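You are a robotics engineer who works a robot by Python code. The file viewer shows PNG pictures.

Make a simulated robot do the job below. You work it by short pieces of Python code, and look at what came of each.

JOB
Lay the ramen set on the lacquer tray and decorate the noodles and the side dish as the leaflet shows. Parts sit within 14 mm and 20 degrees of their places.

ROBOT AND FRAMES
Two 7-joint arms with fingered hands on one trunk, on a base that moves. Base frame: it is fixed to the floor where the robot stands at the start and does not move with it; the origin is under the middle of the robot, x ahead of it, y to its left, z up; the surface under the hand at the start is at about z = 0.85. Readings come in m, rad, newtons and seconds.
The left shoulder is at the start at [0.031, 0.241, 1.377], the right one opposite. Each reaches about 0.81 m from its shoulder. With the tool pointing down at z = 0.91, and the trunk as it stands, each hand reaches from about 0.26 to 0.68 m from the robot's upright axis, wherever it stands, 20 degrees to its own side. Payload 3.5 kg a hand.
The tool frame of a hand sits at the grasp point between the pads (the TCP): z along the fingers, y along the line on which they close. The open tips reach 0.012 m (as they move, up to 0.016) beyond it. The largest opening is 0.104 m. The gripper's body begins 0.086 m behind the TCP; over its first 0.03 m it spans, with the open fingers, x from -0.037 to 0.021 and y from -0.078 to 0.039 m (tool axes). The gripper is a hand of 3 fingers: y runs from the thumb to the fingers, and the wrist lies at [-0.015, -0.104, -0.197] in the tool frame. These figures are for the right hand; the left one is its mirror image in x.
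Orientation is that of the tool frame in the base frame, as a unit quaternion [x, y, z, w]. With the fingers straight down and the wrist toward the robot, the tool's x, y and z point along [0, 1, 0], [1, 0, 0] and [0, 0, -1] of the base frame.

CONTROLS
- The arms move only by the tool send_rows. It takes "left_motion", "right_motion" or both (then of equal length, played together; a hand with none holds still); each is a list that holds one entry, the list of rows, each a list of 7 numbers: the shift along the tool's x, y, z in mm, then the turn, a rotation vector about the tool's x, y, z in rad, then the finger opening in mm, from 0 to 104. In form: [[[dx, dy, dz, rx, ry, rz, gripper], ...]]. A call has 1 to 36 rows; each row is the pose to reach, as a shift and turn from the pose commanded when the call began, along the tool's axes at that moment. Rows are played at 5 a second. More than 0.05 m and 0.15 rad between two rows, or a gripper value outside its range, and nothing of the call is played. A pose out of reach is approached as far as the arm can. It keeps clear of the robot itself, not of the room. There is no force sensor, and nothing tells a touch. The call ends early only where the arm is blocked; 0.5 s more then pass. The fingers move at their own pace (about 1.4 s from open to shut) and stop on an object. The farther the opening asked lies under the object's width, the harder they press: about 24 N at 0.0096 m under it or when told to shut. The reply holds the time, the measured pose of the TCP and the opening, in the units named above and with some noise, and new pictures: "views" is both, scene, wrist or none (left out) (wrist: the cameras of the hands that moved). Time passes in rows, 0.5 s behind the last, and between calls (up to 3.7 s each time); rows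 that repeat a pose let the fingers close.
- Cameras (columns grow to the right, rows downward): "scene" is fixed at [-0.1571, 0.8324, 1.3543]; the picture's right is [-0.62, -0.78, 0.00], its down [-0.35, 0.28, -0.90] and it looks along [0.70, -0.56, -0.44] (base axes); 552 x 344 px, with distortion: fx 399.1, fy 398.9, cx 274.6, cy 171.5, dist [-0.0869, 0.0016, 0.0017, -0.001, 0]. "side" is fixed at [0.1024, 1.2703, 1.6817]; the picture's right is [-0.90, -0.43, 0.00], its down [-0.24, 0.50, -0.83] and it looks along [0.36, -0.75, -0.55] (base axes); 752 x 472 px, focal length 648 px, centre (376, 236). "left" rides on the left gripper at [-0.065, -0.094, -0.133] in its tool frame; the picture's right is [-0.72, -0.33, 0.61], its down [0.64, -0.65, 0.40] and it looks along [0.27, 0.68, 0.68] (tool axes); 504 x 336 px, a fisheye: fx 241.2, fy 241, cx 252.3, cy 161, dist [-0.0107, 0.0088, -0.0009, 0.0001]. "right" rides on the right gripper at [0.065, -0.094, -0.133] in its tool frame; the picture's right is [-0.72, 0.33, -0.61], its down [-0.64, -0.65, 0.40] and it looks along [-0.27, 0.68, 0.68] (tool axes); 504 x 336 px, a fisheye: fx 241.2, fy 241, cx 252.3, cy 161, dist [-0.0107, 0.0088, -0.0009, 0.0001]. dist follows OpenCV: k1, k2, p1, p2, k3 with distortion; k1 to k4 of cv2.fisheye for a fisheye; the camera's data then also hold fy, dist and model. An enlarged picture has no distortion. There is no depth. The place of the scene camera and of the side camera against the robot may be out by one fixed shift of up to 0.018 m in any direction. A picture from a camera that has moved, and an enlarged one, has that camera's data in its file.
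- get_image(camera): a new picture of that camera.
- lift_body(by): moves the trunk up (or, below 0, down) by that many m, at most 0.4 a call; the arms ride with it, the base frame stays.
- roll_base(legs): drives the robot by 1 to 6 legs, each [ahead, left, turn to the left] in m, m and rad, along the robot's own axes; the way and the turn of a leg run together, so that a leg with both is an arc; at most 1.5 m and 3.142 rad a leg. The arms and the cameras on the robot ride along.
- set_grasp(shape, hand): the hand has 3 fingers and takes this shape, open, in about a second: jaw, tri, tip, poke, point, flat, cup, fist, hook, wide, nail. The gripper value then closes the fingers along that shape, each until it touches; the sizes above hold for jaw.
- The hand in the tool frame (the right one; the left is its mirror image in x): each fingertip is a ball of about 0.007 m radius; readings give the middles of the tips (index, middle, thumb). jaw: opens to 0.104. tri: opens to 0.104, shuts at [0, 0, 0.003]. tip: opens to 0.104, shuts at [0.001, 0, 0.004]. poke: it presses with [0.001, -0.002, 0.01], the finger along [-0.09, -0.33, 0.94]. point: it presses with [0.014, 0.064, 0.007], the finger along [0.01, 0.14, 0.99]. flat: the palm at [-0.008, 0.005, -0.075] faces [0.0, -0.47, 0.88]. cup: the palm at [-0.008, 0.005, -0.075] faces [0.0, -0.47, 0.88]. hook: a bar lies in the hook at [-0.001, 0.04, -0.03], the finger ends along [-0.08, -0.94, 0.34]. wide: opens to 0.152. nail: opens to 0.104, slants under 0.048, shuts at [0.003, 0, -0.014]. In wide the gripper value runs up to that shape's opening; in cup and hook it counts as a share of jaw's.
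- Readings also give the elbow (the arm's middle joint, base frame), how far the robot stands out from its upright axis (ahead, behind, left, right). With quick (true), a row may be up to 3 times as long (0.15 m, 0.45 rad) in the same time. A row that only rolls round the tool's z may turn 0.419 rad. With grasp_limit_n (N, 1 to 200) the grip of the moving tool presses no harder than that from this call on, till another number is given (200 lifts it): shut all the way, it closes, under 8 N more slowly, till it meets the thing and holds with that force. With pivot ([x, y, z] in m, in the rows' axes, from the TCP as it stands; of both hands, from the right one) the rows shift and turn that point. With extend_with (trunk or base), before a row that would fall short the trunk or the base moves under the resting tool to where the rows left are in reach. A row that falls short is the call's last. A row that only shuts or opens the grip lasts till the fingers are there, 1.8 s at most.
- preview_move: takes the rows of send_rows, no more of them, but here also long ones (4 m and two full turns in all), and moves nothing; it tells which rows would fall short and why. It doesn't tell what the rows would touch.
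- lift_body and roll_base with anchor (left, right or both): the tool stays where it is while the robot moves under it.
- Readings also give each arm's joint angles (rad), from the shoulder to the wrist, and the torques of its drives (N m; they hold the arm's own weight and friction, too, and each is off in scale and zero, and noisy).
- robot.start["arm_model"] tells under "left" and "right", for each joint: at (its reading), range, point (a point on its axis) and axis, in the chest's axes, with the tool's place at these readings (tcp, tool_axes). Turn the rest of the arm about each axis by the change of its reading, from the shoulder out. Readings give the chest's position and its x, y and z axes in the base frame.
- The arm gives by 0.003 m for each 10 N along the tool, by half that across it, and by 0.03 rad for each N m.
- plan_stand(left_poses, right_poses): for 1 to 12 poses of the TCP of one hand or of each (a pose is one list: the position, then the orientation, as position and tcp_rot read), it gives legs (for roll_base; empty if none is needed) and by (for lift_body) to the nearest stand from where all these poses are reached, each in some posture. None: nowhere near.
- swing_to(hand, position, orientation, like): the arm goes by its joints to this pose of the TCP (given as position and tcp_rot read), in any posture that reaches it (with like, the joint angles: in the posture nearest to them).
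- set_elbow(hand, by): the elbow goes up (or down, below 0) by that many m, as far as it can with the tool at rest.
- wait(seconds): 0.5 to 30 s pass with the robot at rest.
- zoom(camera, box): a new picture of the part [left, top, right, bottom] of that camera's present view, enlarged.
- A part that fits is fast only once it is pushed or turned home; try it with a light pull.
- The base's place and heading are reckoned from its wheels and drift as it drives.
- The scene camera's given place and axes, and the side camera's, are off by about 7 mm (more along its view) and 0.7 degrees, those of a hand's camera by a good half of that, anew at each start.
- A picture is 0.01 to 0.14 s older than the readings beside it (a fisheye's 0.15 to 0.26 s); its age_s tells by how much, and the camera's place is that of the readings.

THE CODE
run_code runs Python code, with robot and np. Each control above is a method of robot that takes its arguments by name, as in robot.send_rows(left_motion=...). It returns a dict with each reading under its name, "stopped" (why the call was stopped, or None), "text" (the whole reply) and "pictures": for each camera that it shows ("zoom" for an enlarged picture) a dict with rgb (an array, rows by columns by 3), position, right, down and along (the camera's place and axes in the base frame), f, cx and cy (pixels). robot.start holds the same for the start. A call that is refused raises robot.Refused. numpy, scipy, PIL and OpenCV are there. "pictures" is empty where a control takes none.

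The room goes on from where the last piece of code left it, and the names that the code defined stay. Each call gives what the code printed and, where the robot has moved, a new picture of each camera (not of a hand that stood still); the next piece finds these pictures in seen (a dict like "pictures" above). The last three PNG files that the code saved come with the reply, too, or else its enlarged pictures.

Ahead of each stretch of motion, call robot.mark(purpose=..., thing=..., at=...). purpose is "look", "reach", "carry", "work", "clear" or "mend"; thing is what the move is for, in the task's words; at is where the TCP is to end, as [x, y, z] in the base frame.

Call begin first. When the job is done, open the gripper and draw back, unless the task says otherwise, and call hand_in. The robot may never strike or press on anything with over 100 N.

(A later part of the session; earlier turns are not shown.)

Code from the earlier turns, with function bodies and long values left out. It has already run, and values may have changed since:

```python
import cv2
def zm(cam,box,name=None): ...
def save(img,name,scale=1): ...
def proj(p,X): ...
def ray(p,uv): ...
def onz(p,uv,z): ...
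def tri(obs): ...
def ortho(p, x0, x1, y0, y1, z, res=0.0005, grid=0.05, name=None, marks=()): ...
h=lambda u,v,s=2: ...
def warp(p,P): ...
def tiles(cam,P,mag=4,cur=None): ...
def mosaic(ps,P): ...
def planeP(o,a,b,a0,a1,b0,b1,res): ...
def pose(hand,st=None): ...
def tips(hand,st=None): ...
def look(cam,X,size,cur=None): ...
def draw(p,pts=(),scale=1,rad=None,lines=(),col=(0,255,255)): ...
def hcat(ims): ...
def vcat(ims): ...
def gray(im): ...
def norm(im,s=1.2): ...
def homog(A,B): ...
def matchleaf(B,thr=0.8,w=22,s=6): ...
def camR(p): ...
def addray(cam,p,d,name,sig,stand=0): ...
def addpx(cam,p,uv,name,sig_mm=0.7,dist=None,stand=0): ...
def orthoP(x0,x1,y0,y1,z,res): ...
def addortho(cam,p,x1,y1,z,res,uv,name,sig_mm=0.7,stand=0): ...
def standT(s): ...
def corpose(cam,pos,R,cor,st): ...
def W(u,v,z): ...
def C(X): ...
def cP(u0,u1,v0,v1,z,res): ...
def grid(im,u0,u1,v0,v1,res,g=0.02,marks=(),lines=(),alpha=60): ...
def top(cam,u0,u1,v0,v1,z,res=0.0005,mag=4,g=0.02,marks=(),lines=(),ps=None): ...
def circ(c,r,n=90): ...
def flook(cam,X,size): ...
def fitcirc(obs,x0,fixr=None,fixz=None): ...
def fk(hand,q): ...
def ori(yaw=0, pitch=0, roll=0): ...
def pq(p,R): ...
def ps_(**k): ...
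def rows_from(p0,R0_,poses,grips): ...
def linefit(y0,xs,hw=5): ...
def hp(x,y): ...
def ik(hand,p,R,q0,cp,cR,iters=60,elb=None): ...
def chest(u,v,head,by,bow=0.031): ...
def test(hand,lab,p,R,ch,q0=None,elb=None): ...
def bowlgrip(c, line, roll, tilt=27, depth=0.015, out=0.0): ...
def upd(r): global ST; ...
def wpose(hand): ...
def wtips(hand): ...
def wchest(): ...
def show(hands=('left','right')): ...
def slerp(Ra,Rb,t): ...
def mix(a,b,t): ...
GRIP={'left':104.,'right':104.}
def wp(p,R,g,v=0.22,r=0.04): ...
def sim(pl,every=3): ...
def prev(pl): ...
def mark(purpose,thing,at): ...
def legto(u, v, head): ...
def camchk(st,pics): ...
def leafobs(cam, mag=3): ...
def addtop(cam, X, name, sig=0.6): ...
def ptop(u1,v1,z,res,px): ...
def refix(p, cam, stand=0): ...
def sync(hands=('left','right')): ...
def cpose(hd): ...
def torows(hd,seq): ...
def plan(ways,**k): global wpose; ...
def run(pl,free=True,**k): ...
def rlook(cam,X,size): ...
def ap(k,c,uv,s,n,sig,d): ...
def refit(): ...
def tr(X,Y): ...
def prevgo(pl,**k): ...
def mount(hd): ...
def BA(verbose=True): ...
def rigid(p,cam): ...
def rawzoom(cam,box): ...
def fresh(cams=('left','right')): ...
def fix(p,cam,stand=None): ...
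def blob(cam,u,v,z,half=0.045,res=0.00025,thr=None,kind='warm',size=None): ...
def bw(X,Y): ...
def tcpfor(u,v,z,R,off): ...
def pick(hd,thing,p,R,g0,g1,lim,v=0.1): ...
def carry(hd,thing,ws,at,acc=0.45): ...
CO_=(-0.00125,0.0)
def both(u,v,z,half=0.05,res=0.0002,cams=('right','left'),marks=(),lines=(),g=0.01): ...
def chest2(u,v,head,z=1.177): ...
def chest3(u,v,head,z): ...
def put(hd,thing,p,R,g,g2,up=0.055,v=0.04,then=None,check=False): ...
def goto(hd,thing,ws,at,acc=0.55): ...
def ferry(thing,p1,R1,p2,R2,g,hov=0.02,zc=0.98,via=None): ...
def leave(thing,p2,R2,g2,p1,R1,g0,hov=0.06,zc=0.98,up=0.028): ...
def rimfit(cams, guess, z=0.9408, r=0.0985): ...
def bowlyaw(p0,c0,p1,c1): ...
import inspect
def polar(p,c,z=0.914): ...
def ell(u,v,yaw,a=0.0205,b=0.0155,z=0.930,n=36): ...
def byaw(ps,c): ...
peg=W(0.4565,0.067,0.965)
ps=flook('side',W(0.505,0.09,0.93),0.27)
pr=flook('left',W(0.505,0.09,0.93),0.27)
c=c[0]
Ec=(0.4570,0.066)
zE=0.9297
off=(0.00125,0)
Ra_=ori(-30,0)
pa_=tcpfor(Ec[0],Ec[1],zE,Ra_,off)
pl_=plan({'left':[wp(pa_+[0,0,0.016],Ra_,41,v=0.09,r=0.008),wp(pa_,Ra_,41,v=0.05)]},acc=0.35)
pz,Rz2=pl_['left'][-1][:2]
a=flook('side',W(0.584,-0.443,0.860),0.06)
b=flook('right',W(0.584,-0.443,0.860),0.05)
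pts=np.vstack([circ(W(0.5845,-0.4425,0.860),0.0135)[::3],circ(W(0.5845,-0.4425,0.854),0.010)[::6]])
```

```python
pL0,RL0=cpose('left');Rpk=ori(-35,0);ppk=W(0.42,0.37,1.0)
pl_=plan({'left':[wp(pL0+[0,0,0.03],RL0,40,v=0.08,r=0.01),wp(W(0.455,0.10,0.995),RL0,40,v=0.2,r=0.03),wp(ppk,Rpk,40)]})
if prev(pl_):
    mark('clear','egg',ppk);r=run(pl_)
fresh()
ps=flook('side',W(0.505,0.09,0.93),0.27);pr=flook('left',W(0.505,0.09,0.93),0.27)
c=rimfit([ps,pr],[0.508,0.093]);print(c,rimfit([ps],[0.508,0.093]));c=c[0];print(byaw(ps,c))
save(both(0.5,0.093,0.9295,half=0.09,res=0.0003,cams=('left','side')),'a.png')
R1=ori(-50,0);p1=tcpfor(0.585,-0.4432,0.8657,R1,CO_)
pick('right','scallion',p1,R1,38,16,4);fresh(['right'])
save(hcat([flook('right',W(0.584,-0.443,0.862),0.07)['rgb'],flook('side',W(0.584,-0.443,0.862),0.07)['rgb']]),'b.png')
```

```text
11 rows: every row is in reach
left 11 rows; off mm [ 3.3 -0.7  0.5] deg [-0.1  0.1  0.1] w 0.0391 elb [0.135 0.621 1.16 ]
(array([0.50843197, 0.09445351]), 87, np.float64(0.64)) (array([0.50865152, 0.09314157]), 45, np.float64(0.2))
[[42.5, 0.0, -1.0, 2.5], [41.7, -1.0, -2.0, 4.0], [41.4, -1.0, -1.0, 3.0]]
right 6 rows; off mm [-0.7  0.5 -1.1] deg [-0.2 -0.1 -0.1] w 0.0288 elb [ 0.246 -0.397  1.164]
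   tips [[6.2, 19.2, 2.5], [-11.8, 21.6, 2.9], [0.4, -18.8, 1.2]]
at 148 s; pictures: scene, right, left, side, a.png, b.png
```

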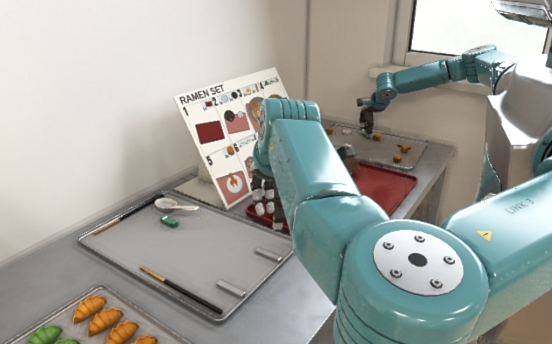

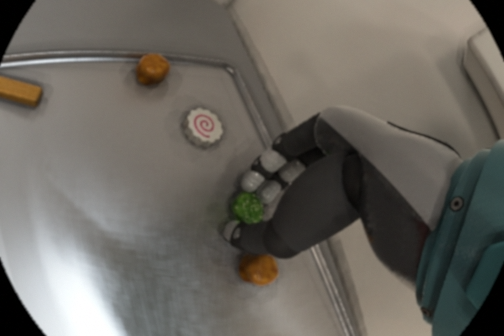

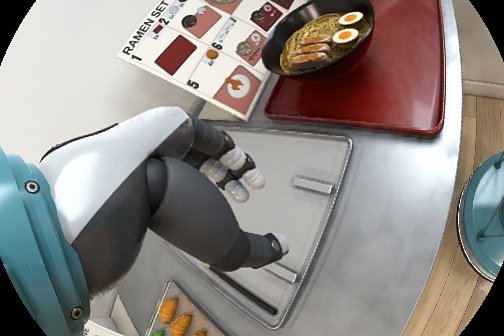

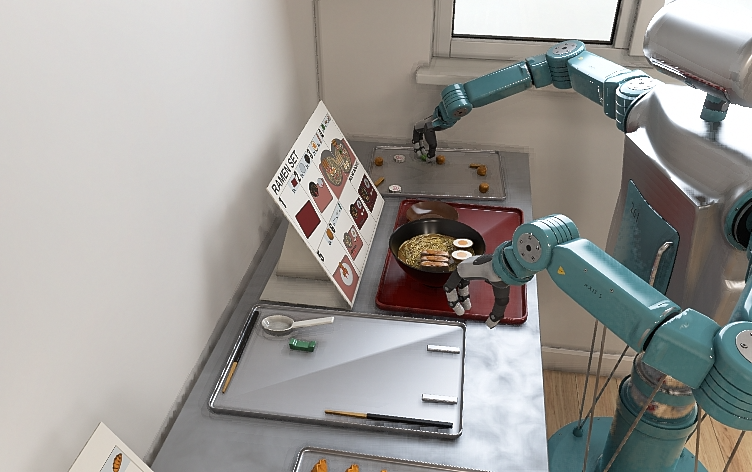

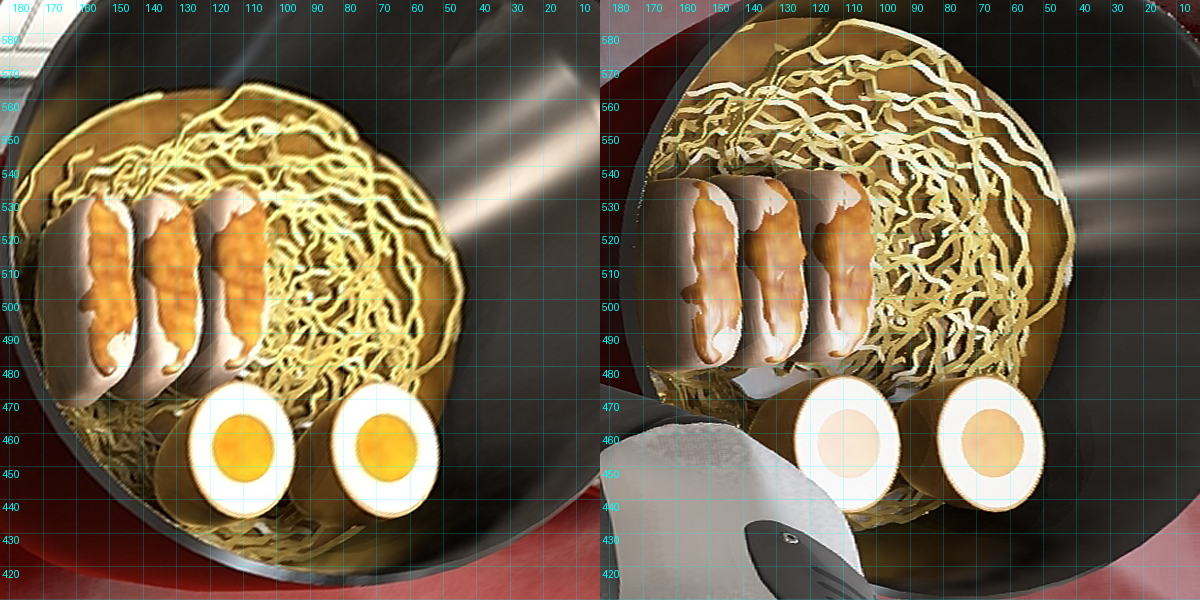

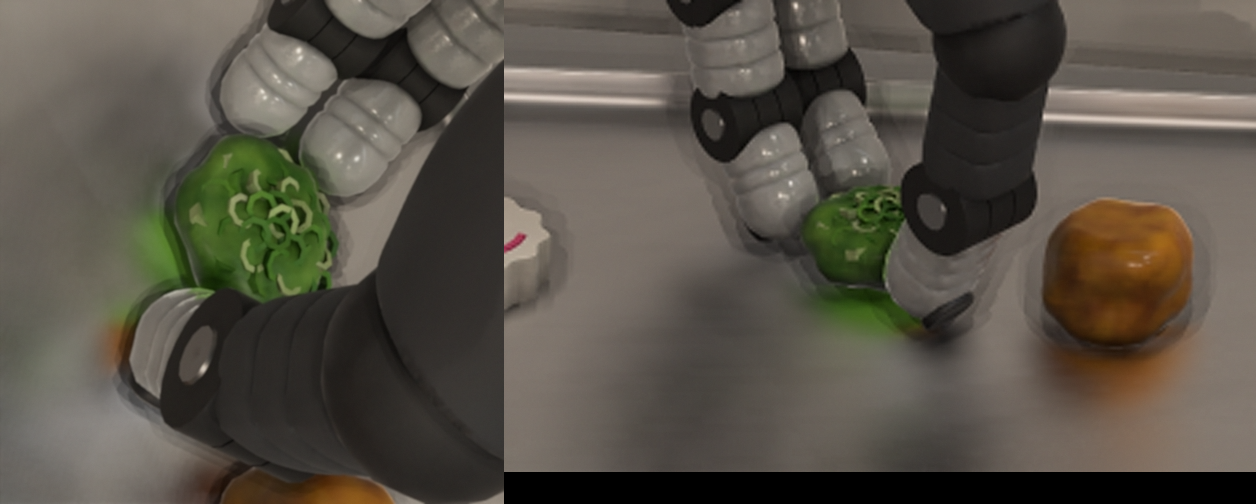

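```python
BC=np.array([0.5085,0.0932]);BY=2.0
def bw(X,Y):
    a=np.radians(BY);return (BC[0]+(Y*np.cos(a)+X*np.sin(a))*1e-3,BC[1]+(Y*np.sin(a)-X*np.cos(a))*1e-3)
T=bw(15.5,4);R2=ori(-15,0);p2=tcpfor(T[0],T[1],0.9245,R2,CO_)
ferry('scallion',p1,R1,p2,R2,16,hov=0.022);fresh();show(['right'])
save(hcat([flook('right',wpose('right')[0],0.09)['rgb'],flook('side',wpose('right')[0],0.09)['rgb'],flook('left',wpose('right')[0],0.09)['rgb']]),'b.png')
```

```text
17 rows: every row is in reach
right 17 rows; off mm [ 0.7 -0.2  0.5] deg [ 0.  -0.3  0.1] w 0.0163 elb [ 0.422 -0.188  1.155]
t 151.8 stopped None base [-0.0337, 0.0875, 0.554] chest [0.045 0.109 1.179] bow 8.7
  right [0.514  0.0789 0.947 ] yaw -15.1 z [-0.002 -0.005 -1.   ] jaw w 0.0163 elbow [ 0.422 -0.188  1.155] q [ 1.65  0.59 -1.6   2.04  0.89 -1.79  1.92]
    tips [[6.2, 15.2, 3.6], [-11.0, 15.4, 4.2], [-0.6, -15.9, 2.8]] tq [11.61, 0.32, 4.95, -0.17, -0.61, 0.06, 0.25]
at 152 s; pictures: scene, right, side, b.png
```

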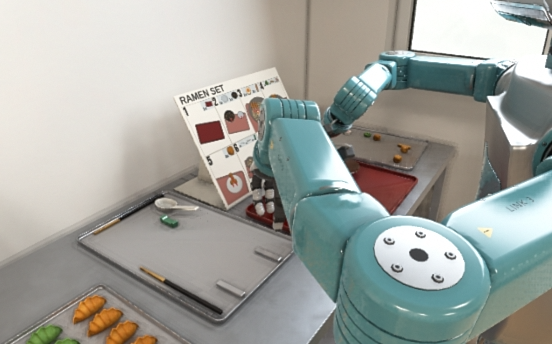

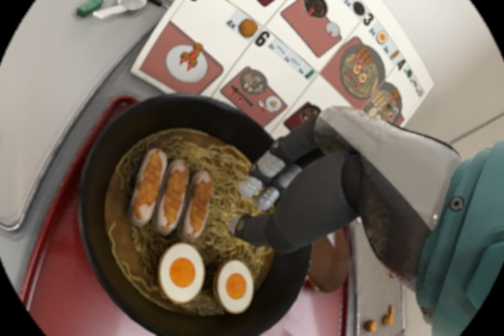

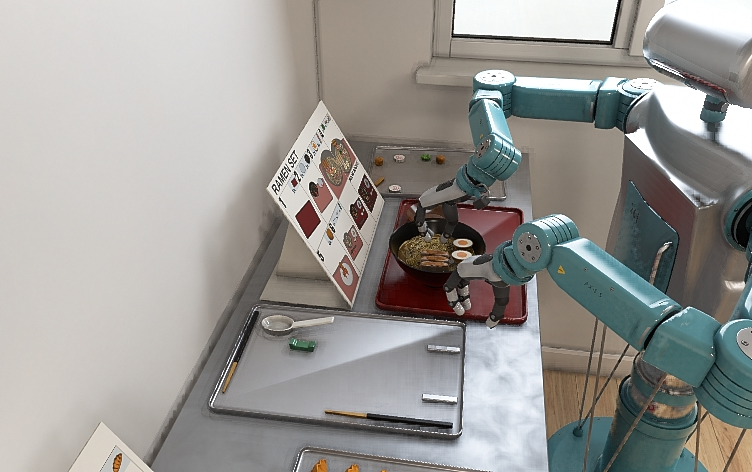

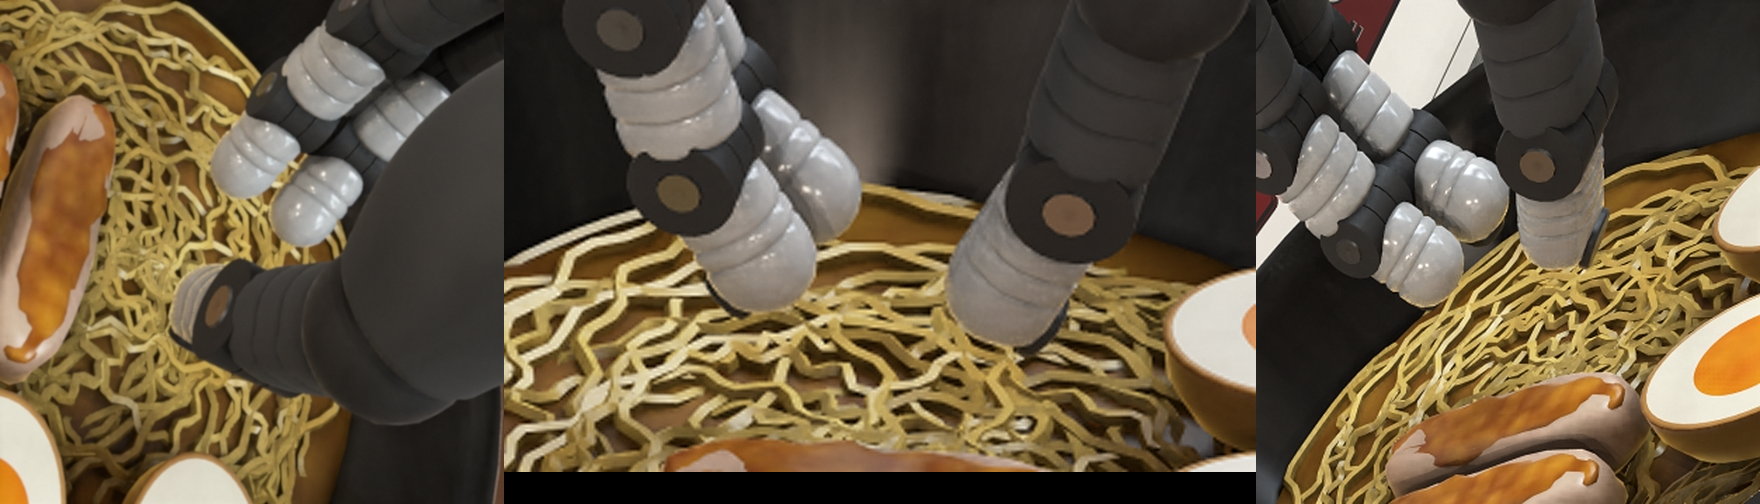

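```python
pR0,RR0=cpose('right')
ws=[wp(W(0.513,0.07,0.985),RR0,24,v=0.18,r=0.03),wp(W(0.56,-0.29,0.975),slerp(RR0,R1,0.7),38,r=0.08),wp(p1+[0,0,0.05],R1,38)]
pl_=plan({'right':ws})
if prev(pl_):
    mark('mend','scallion',p1);r=run(pl_)
fresh();show(['right'])
save(hcat([both(0.584,-0.443,0.862,half=0.04,res=0.00016,cams=('right','side'))]),'b.png')
```

```text
15 rows: every row is in reach
right 15 rows; off mm [-0.5 -0.3  0.6] deg [ 0.1 -0.1 -0. ] w 0.0369 elb [ 0.234 -0.402  1.17 ]
t 155.3 stopped None base [-0.0337, 0.0876, 0.554] chest [0.045 0.11  1.18 ] bow 8.6
  right [ 0.5854 -0.4427  0.9163] yaw -50.0 z [-0.002 -0.    -1.   ] jaw w 0.0369 elbow [ 0.234 -0.402  1.17 ] q [ 1.45  1.56 -1.51  1.51  0.95 -1.11  1.3 ]
    tips [[5.7, 26.7, 4.2], [-10.6, 25.9, 4.1], [0.1, -26.3, 3.1]] tq [5.52, 3.65, 5.18, -0.3, -0.52, 0.43, 0.19]
at 155 s; pictures: scene, right, side, b.png
```

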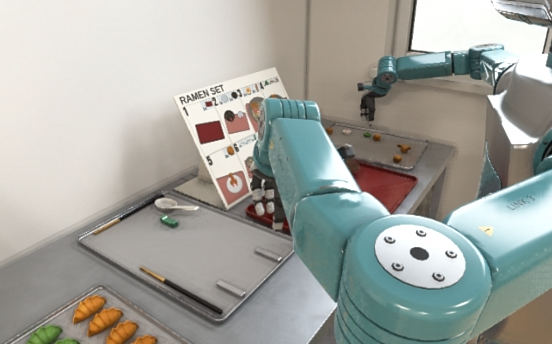

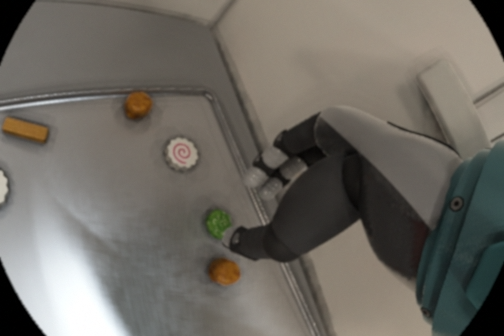

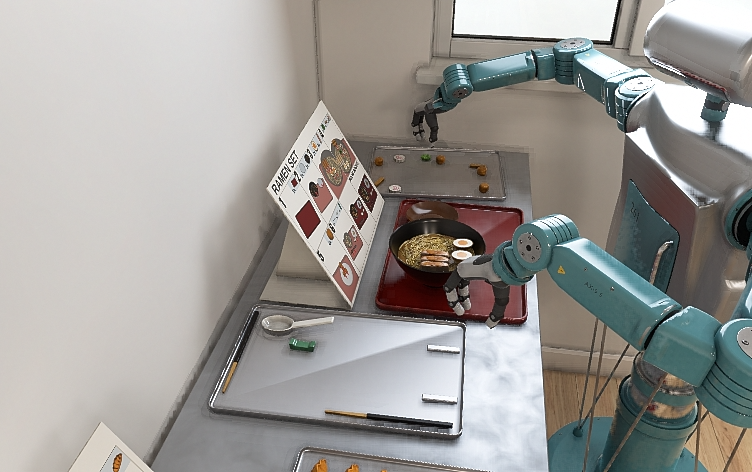

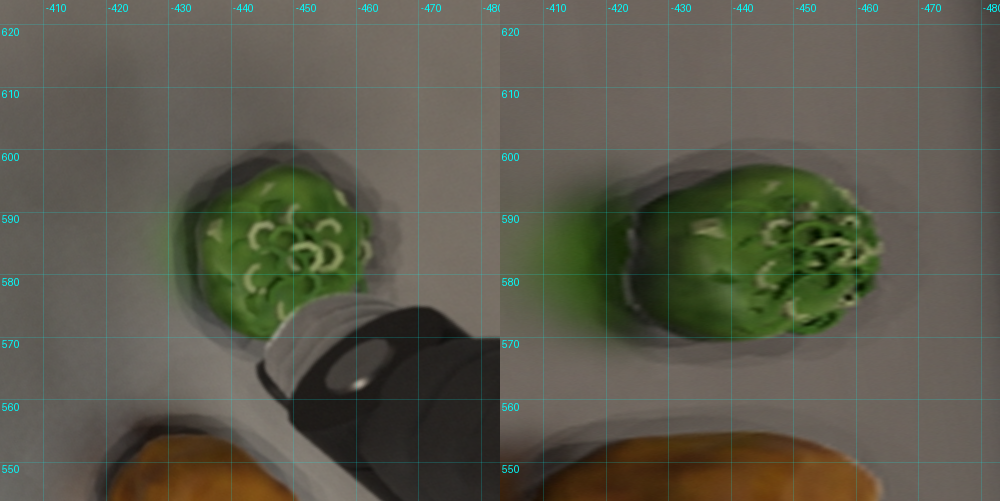

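```python
p1=tcpfor(0.5838,-0.4460,0.8673,R1,CO_)
pick('right','scallion',p1,R1,38,14,8);show(['right']);fresh(['right'])
save(hcat([flook('right',W(0.584,-0.445,0.862),0.07)['rgb'],flook('side',W(0.584,-0.445,0.862),0.07)['rgb']]),'b.png')
```

```text
right 6 rows; off mm [2.  1.5 0.6] deg [-0.2  0.   0. ] w 0.0192 elb [ 0.243 -0.396  1.16 ]
   tips [[6.8, 15.5, 4.5], [-11.1, 16.5, 4.5], [0.4, -15.8, 1.8]]
t 158.2 stopped None base [-0.0337, 0.0876, 0.556] chest [0.045 0.11  1.18 ] bow 8.6
  right [ 0.5868 -0.4437  0.8679] yaw -50.0 z [ 0.002 -0.002 -1.   ] jaw w 0.0192 elbow [ 0.243 -0.396  1.16 ] q [ 1.35  1.51 -1.56  1.44  0.91 -0.98  1.39]
    tips [[6.8, 15.5, 4.5], [-11.1, 16.5, 4.5], [0.4, -15.8, 1.8]] tq [6.1, 4.99, 4.42, -0.71, -0.22, 0.09, 0.12]
at 158 s; pictures: scene, right, side, b.png
```

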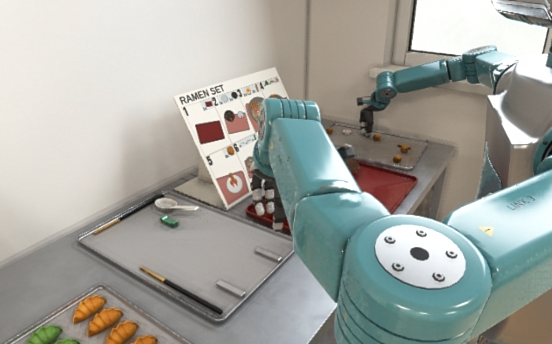

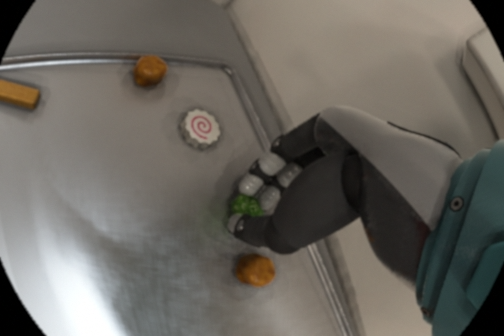

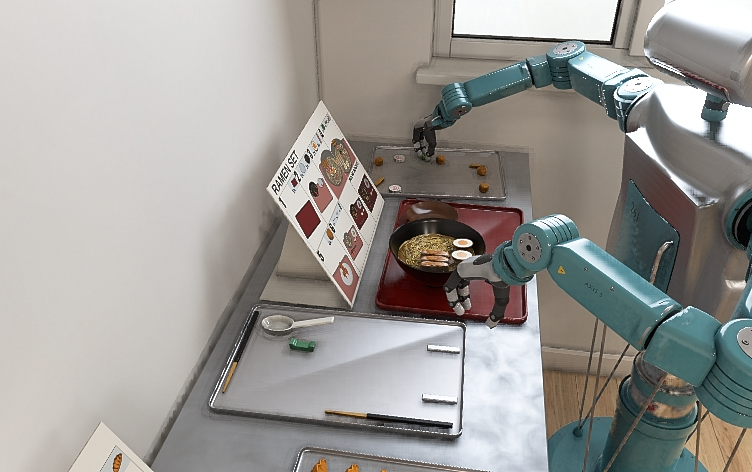

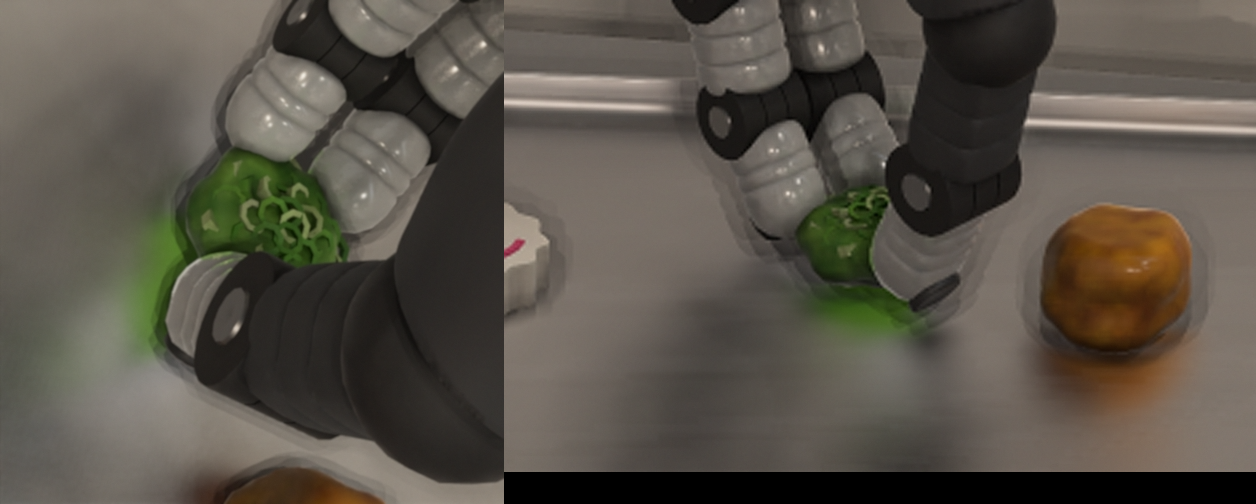

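```python
mark('carry','scallion',p2)
pl_={'right':[(p1+[0,0,dz],R1,10.0) for dz in (0.002,0.008,0.016,0.025)]}
r=run(pl_,free=False);show(['right']);fresh(['right'])
save(hcat([flook('right',wpose('right')[0],0.07)['rgb'],flook('side',wpose('right')[0],0.07)['rgb']]),'b.png')
```

```text
right 4 rows; off mm [ 0.8  0.7 -0.3] deg [-0.1 -0.1  0. ] w 0.0117 elb [ 0.236 -0.401  1.168]
t 159.4 stopped None base [-0.0337, 0.0876, 0.556] chest [0.045 0.11  1.18 ] bow 8.6
  right [ 0.5855 -0.4445  0.892 ] yaw -50.0 z [ 0.    -0.002 -1.   ] jaw w 0.0117 elbow [ 0.236 -0.401  1.168] q [ 1.39  1.54 -1.52  1.48  0.93 -1.04  1.34]
    tips [[5.7, 12.0, 2.7], [-11.4, 11.7, 2.6], [-0.6, -11.3, 2.0]] tq [6.04, 4.36, 5.53, -0.92, -0.43, 0.3, 0.17]
at 159 s; pictures: scene, right, side, b.png
```

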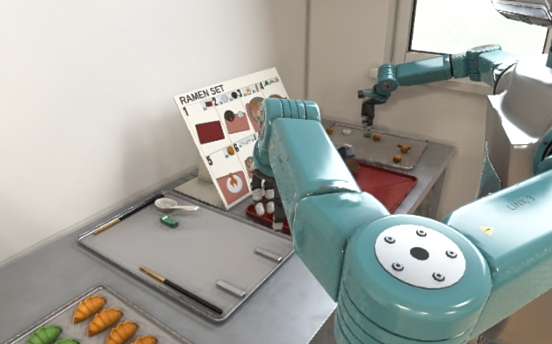

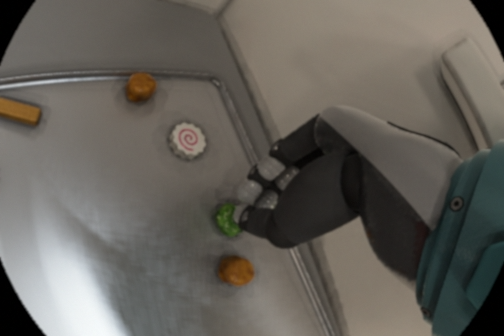

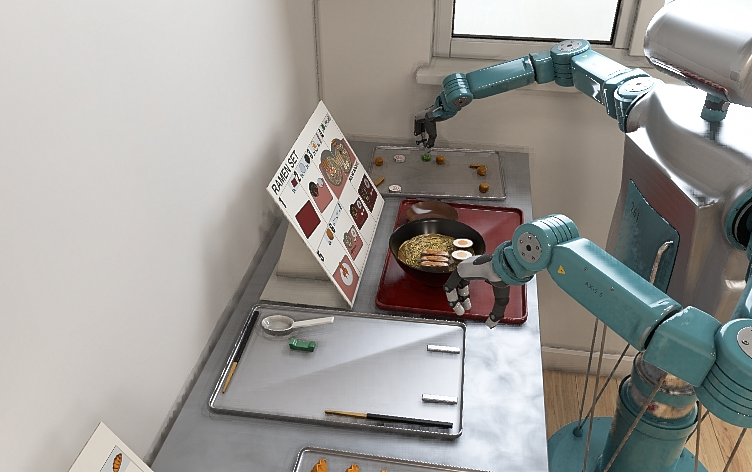

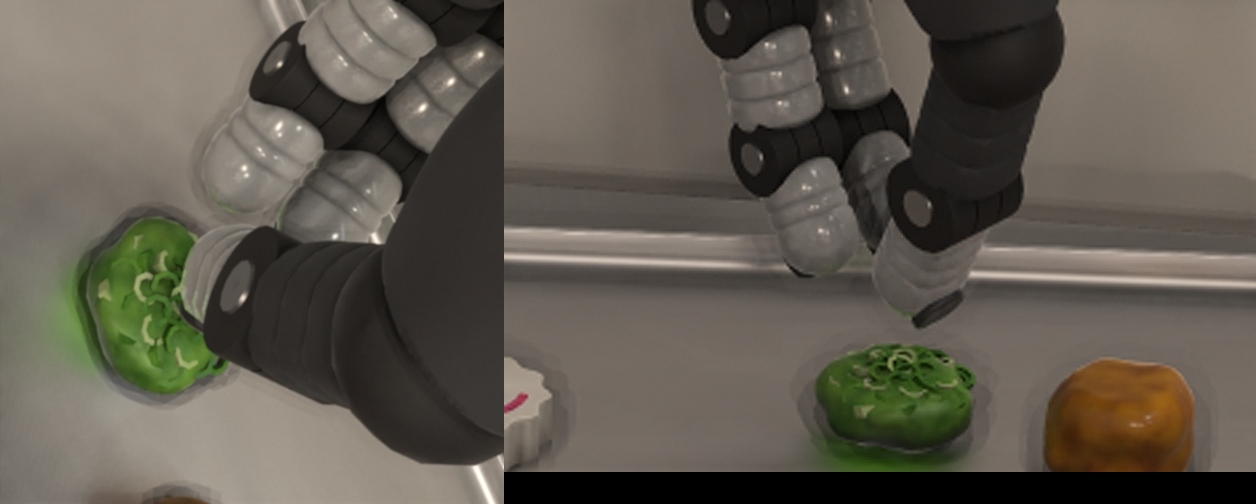

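```python
mark('mend','scallion',p1)
r=upd(robot.set_grasp(shape='nail',hand='right'));GRIP['right']=104.0;show(['right'])
pR0,RR0=cpose('right')
r=run({'right':[(pR0,RR0,38.0)]});show(['right']);fresh(['right'])
save(hcat([flook('right',wpose('right')[0],0.12)['rgb'],flook('side',wpose('right')[0],0.12)['rgb']]),'b.png')
save(hcat([both(0.584,-0.443,0.861,half=0.04,res=0.00016,cams=('right','side'))]),'a.png')
```

```text
t 160.3 stopped None base [-0.0337, 0.0876, 0.556] chest [0.045 0.11  1.18 ] bow 8.6
  right [ 0.5856 -0.4444  0.8917] yaw -50.0 z [ 0.    -0.002 -1.   ] nail w 0.0927 elbow [ 0.236 -0.401  1.168] q [ 1.39  1.54 -1.52  1.48  0.93 -1.04  1.34]
    tips [[0.2, 55.9, 3.3], [-9.7, -2.5, -47.6], [0.0, -54.6, 2.7]] tq [5.89, 3.87, 5.49, -0.88, -0.46, 0.31, 0.18]
right 1 rows; off mm [ 0.8  0.8 -0.6] deg [-0.1 -0.1  0. ] w 0.037 elb [ 0.236 -0.401  1.168]
t 162.2 stopped None base [-0.0337, 0.0876, 0.556] chest [0.045 0.11  1.18 ] bow 8.6
  right [ 0.5856 -0.4444  0.8917] yaw -50.0 z [ 0.    -0.002 -1.   ] nail w 0.037 elbow [ 0.236 -0.401  1.168] q [ 1.39  1.54 -1.52  1.48  0.93 -1.04  1.34]
    tips [[1.3, 26.0, -14.2], [-8.6, -4.0, -46.7], [2.5, -27.4, -15.0]] tq [6.34, 4.43, 5.38, -0.76, -0.41, 0.28, 0.19]
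at 162 s; pictures: scene, right, side, b.png, a.png
```

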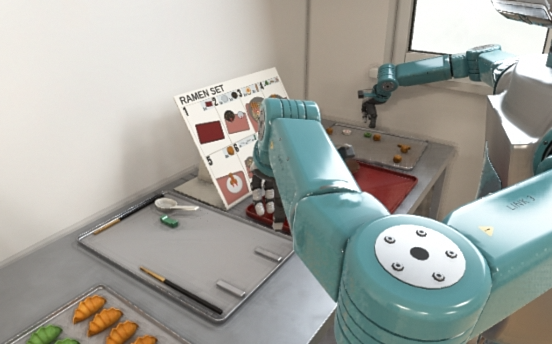

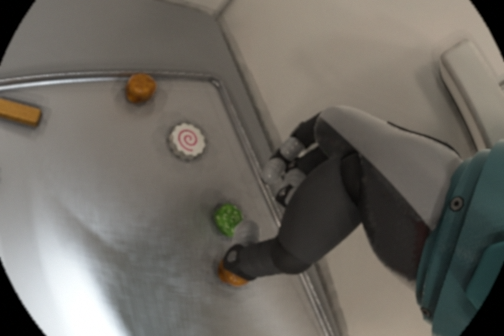

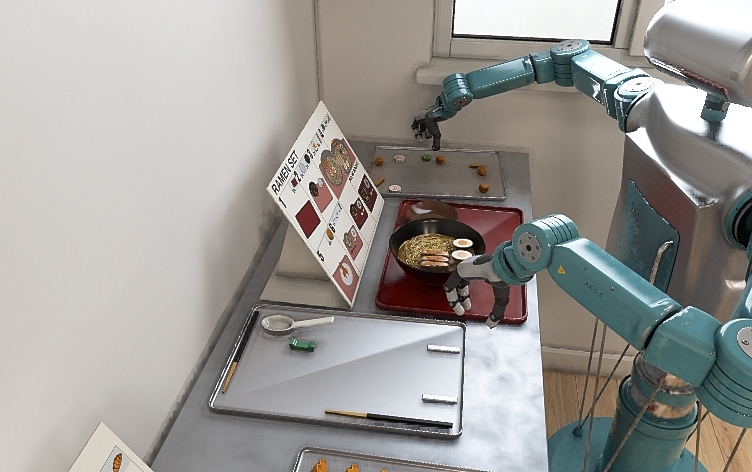

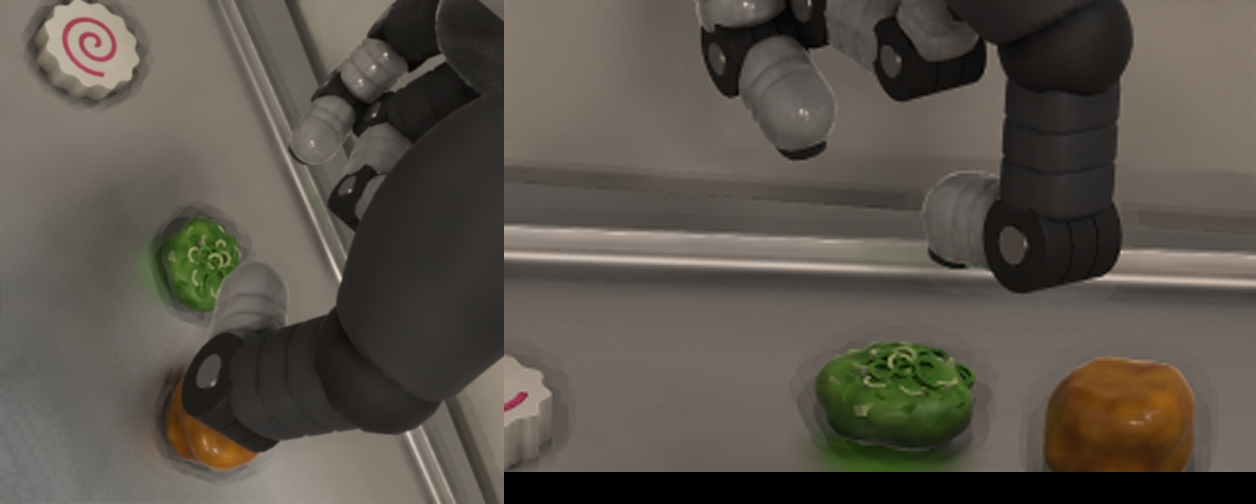

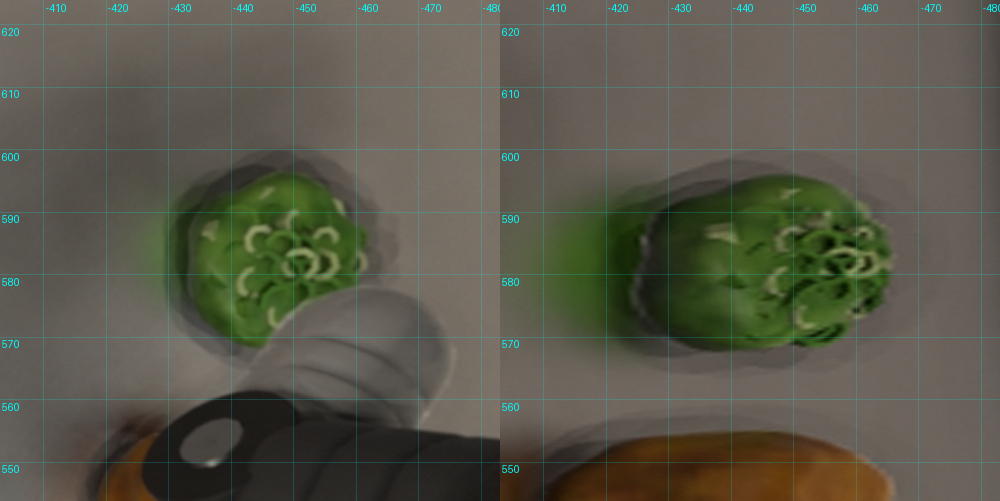

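```python
tp=wtips('right');print(np.round(C(np.array(tp)),4))
pT,RT=wpose('right')
def tgrid(cam,ctr,x,half=0.03,res=0.0001):
    # picture laid on the tool's y-z plane at the given x
    p=flook(cam,pT+RT@np.array([x,ctr[0],ctr[1]]),half*2.6);n=int(2*half/res)
    yy,zz=np.meshgrid(ctr[0]+np.linspace(-half,half,n),ctr[1]+np.linspace(-half,half,n))
    P=pT+np.stack([np.full_like(yy,x),yy,zz],-1)@RT.T;im=np.ascontiguousarray(warp(p,P)[0]).astype('u1')
    for k in np.arange(np.ceil((ctr[0]-half)*100),(ctr[0]+half)*100+0.01):
        j=int((k/100-ctr[0]+half)/res);cv2.line(im,(j,0),(j,n),(0,160,160),1);cv2.putText(im,str(int(k*10)),(j+2,12),0,0.4,(0,255,255))
    for k in np.arange(np.ceil((ctr[1]-half)*100),(ctr[1]+half)*100+0.01):
        j=int((k/100-ctr[1]+half)/res);cv2.line(im,(0,j),(n,j),(0,160,160),1);cv2.putText(im,str(int(k*10)),(2,j+12),0,0.4,(0,255,255))
    return im
a=flook('side',tp[0],0.04);b=flook('right',tp[0],0.04);c_=flook('side',tp[2],0.06);d=flook('right',tp[2],0.06)
save(vcat([hcat([draw(a,np.array(tp),1,3),draw(b,np.array(tp),1,3)]),hcat([draw(c_,np.array(tp),1,3),draw(d,np.array(tp),1,3)])]),'a.png')
NZ=dict(a=a,b=b,c=c_,d=d)
```

```text
[[ 0.6032 -0.4634  0.9059]
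 [ 0.5764 -0.4468  0.9384]
 [ 0.5699 -0.4218  0.9066]]
at 162 s; pictures: a.png
```

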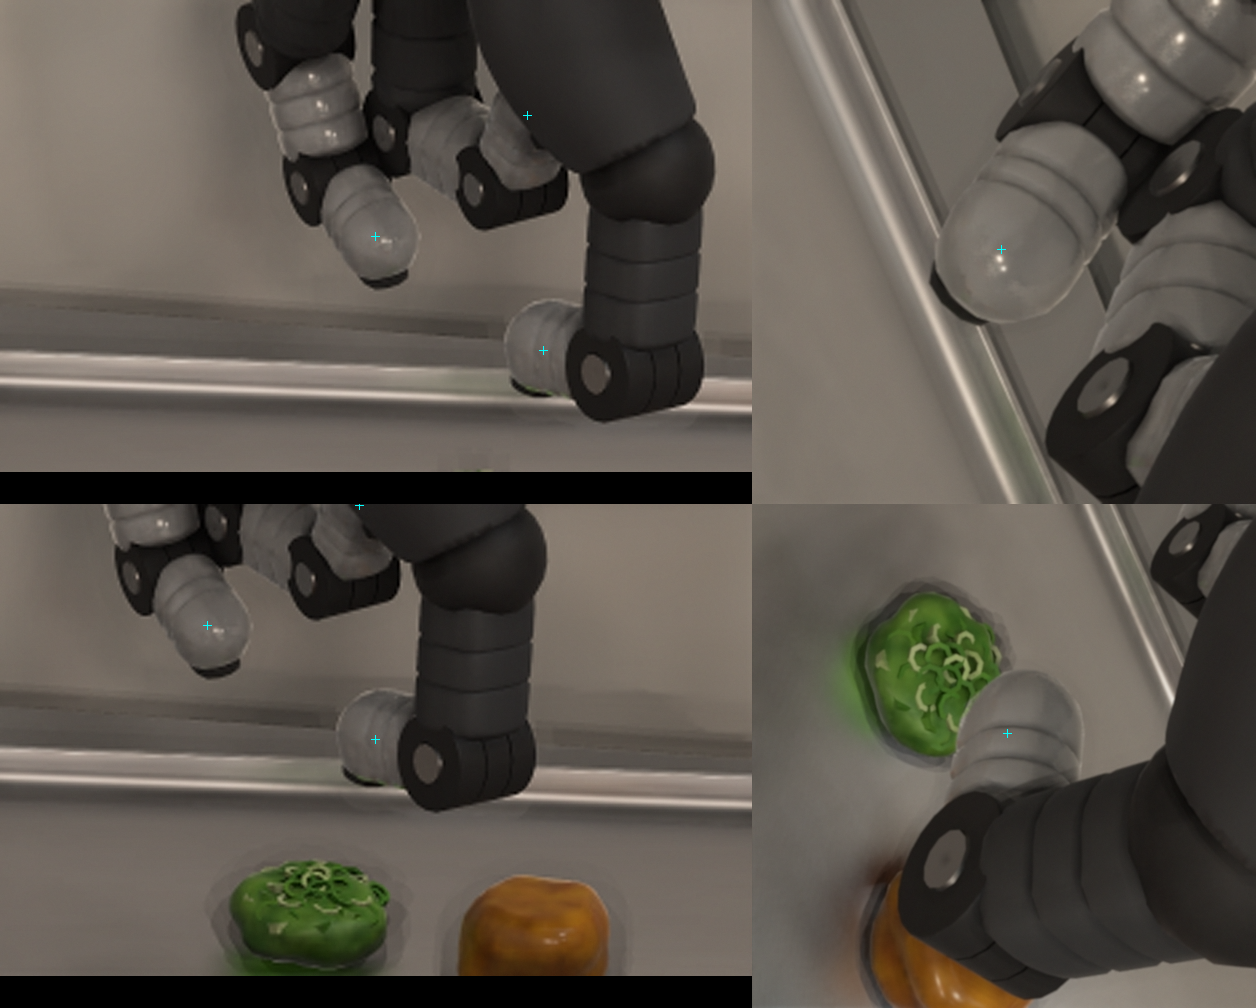

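```python
def T3(pa,xa,pb,xb):
    o=tri([(pa,xa),(pb,xb)]) if 'obs' in inspect.signature(tri).parameters or len(inspect.signature(tri).parameters)==1 else None
    return o
```

```text
(obs)
at 162 s; pictures: none, as the robot has not moved
```

```python
for nm,o in dict(idx_nail=[(a,(386,285)),(b,(950-752,305))],idx_cap=[(a,(299,187)),(b,(1045-752,80))],th_cap=[(c_,(428,763-504)),(d,(945-752,860-504))],idx_ball=[(a,(381,240)),(b,(1008-752,250))],th_ball=[(c_,(378,735-504)),(d,(1020-752,733-504))]).items():
    X,e=tri(o);print(nm,np.round(RT.T@(X-pT)*1e3,1),e)
```

```text
idx_nail [-0.7 24.9 -4.8] [0.1 0.1]
idx_cap [  5.4  44.9 -17.3] [0.4 0.4]
th_cap [  6.5 -48.  -20.3] [0.2 0.2]
idx_ball [ -0.7  28.  -12.4] [0.5 0.5]
th_ball [  1.1 -26.2 -15.1] [0.2 0.2]
at 162 s; pictures: none, as the robot has not moved
```

```python
def foot(S,psi,half=0.057,w=0.009):
    a=np.radians(psi);d=np.array([np.cos(a),np.sin(a)]);n=np.array([-d[1],d[0]]);S=np.array(S)
    c=[S+d*half+n*w,S+d*half-n*w,S-d*half-n*w,S-d*half+n*w];return [(tuple(c[i]),tuple(c[(i+1)%4])) for i in range(4)]
save(hcat([both(0.584,-0.452,0.858,half=0.07,res=0.00025,cams=('right','side'))]),'a.png')
```

```text
at 162 s; pictures: a.png
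```

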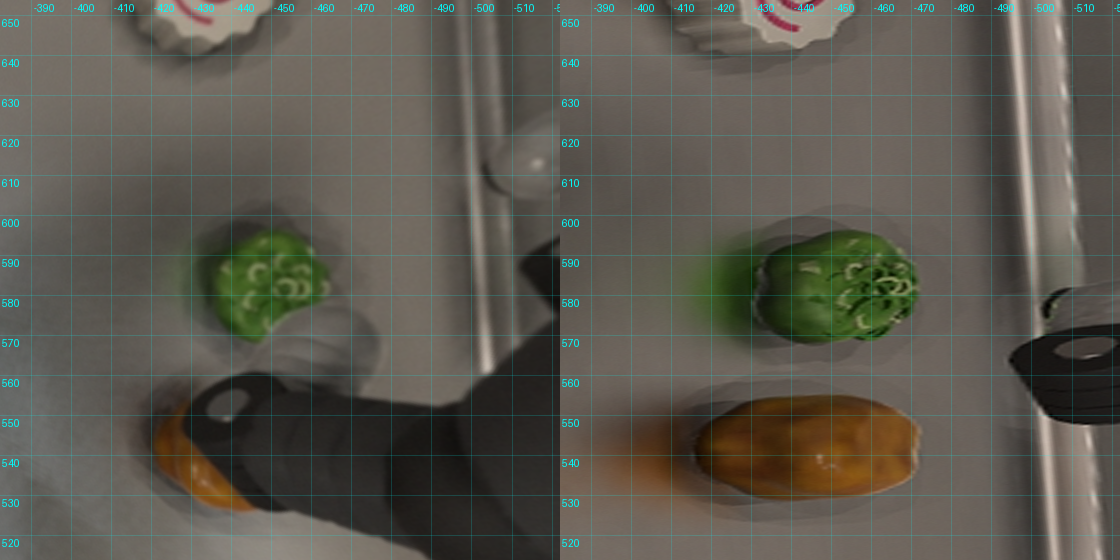

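```python
NO_=(0.001,0.0);R1=ori(-57,0);p1=tcpfor(0.5823,-0.4475,0.8450,R1,NO_)
mark('mend','scallion',p1)
pl_=plan({'right':[wp(p1+[0,0,0.02],R1,36,v=0.09,r=0.008),wp(p1,R1,36,v=0.04)]},acc=0.3);pl_['right']+=[(p1,R1,0.0)]
r=run(pl_,free=False,grasp_limit_n=5);show(['right']);fresh(['right'])
save(hcat([flook('right',W(0.582,-0.447,0.862),0.07)['rgb'],flook('side',W(0.582,-0.447,0.862),0.07)['rgb']]),'b.png')
```

```text
right 7 rows; off mm [ 0.2 -0.1  1.6] deg [-0.1  0.3  0. ] w 0.0277 elb [ 0.255 -0.391  1.153]
t 164.5 stopped None base [-0.0337, 0.0876, 0.556] chest [0.043 0.11  1.182] bow 8.5
  right [ 0.5816 -0.4481  0.8466] yaw -57.0 z [ 0.006  0.001 -1.   ] nail w 0.0277 elbow [ 0.255 -0.391  1.153] q [ 1.3   1.47 -1.56  1.4   0.88 -1.02  1.54]
    tips [[2.1, 18.5, -13.6], [-8.6, -4.0, -46.7], [0.6, -21.6, -15.2]] tq [4.89, 3.95, 3.03, -0.54, 0.14, 0.08, 0.07]
at 165 s; pictures: scene, right, side, b.png
```

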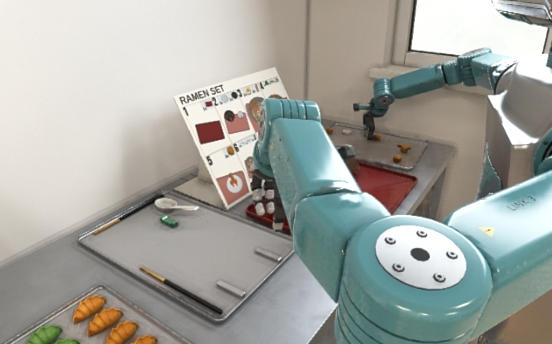

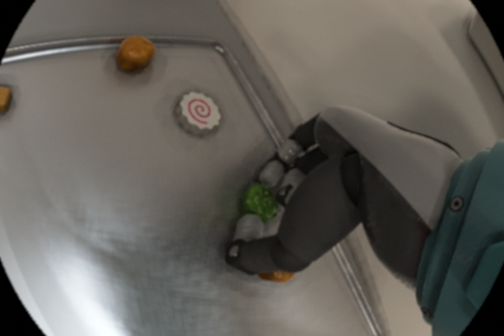

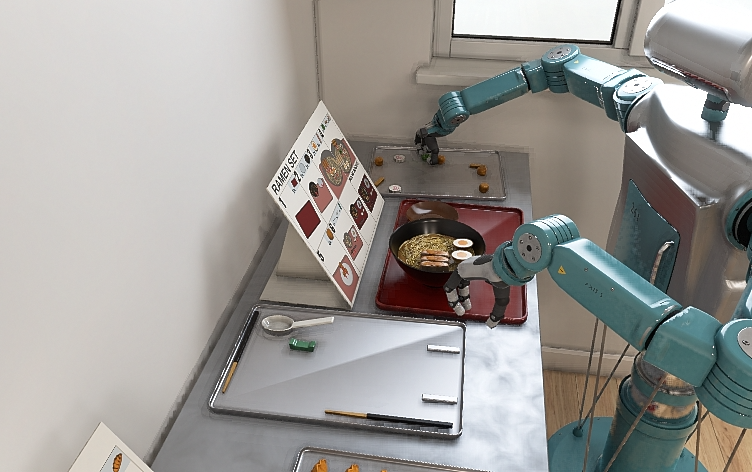

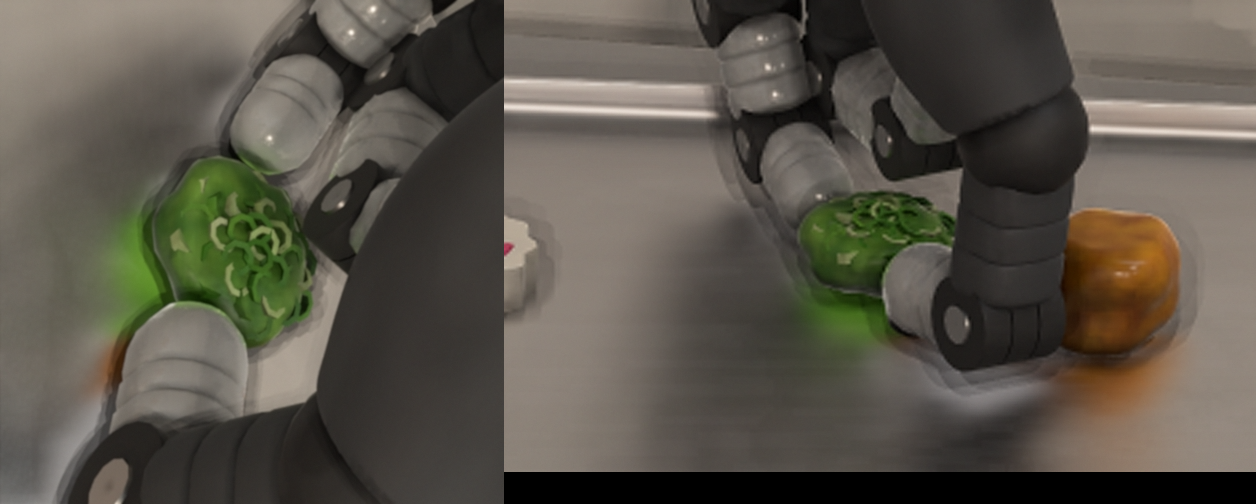

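```python
T=(0.5157,0.0742);R2=ori(37,0);p2=tcpfor(T[0],T[1],0.9065,R2,NO_)
mark('carry','scallion',p2)
pl_={'right':[(p1+[0,0,dz],R1,0.0) for dz in (0.005,0.013,0.021,0.029)]}
r=run(pl_,free=False);show(['right']);fresh(['right'])
X=wpose('right')[0]+[0,0,0.014]
save(hcat([flook('right',X,0.07)['rgb'],flook('side',X,0.07)['rgb']]),'b.png')
```

```text
right 4 rows; off mm [-0.6 -1.1 -0.2] deg [-0.   0.1 -0.1] w 0.021 elb [ 0.249 -0.392  1.158]
t 165.8 stopped None base [-0.0337, 0.0876, 0.556] chest [0.044 0.11  1.181] bow 8.6
  right [ 0.5809 -0.4492  0.8738] yaw -56.9 z [ 0.002  0.    -1.   ] nail w 0.021 elbow [ 0.249 -0.392  1.158] q [ 1.34  1.5  -1.52  1.44  0.9  -1.08  1.48]
    tips [[1.4, 16.3, -14.3], [-9.0, -3.0, -54.3], [1.7, -19.0, -15.2]] tq [6.86, 5.14, 5.08, -1.33, -0.39, 0.16, 0.1]
at 166 s; pictures: scene, right, side, b.png
```

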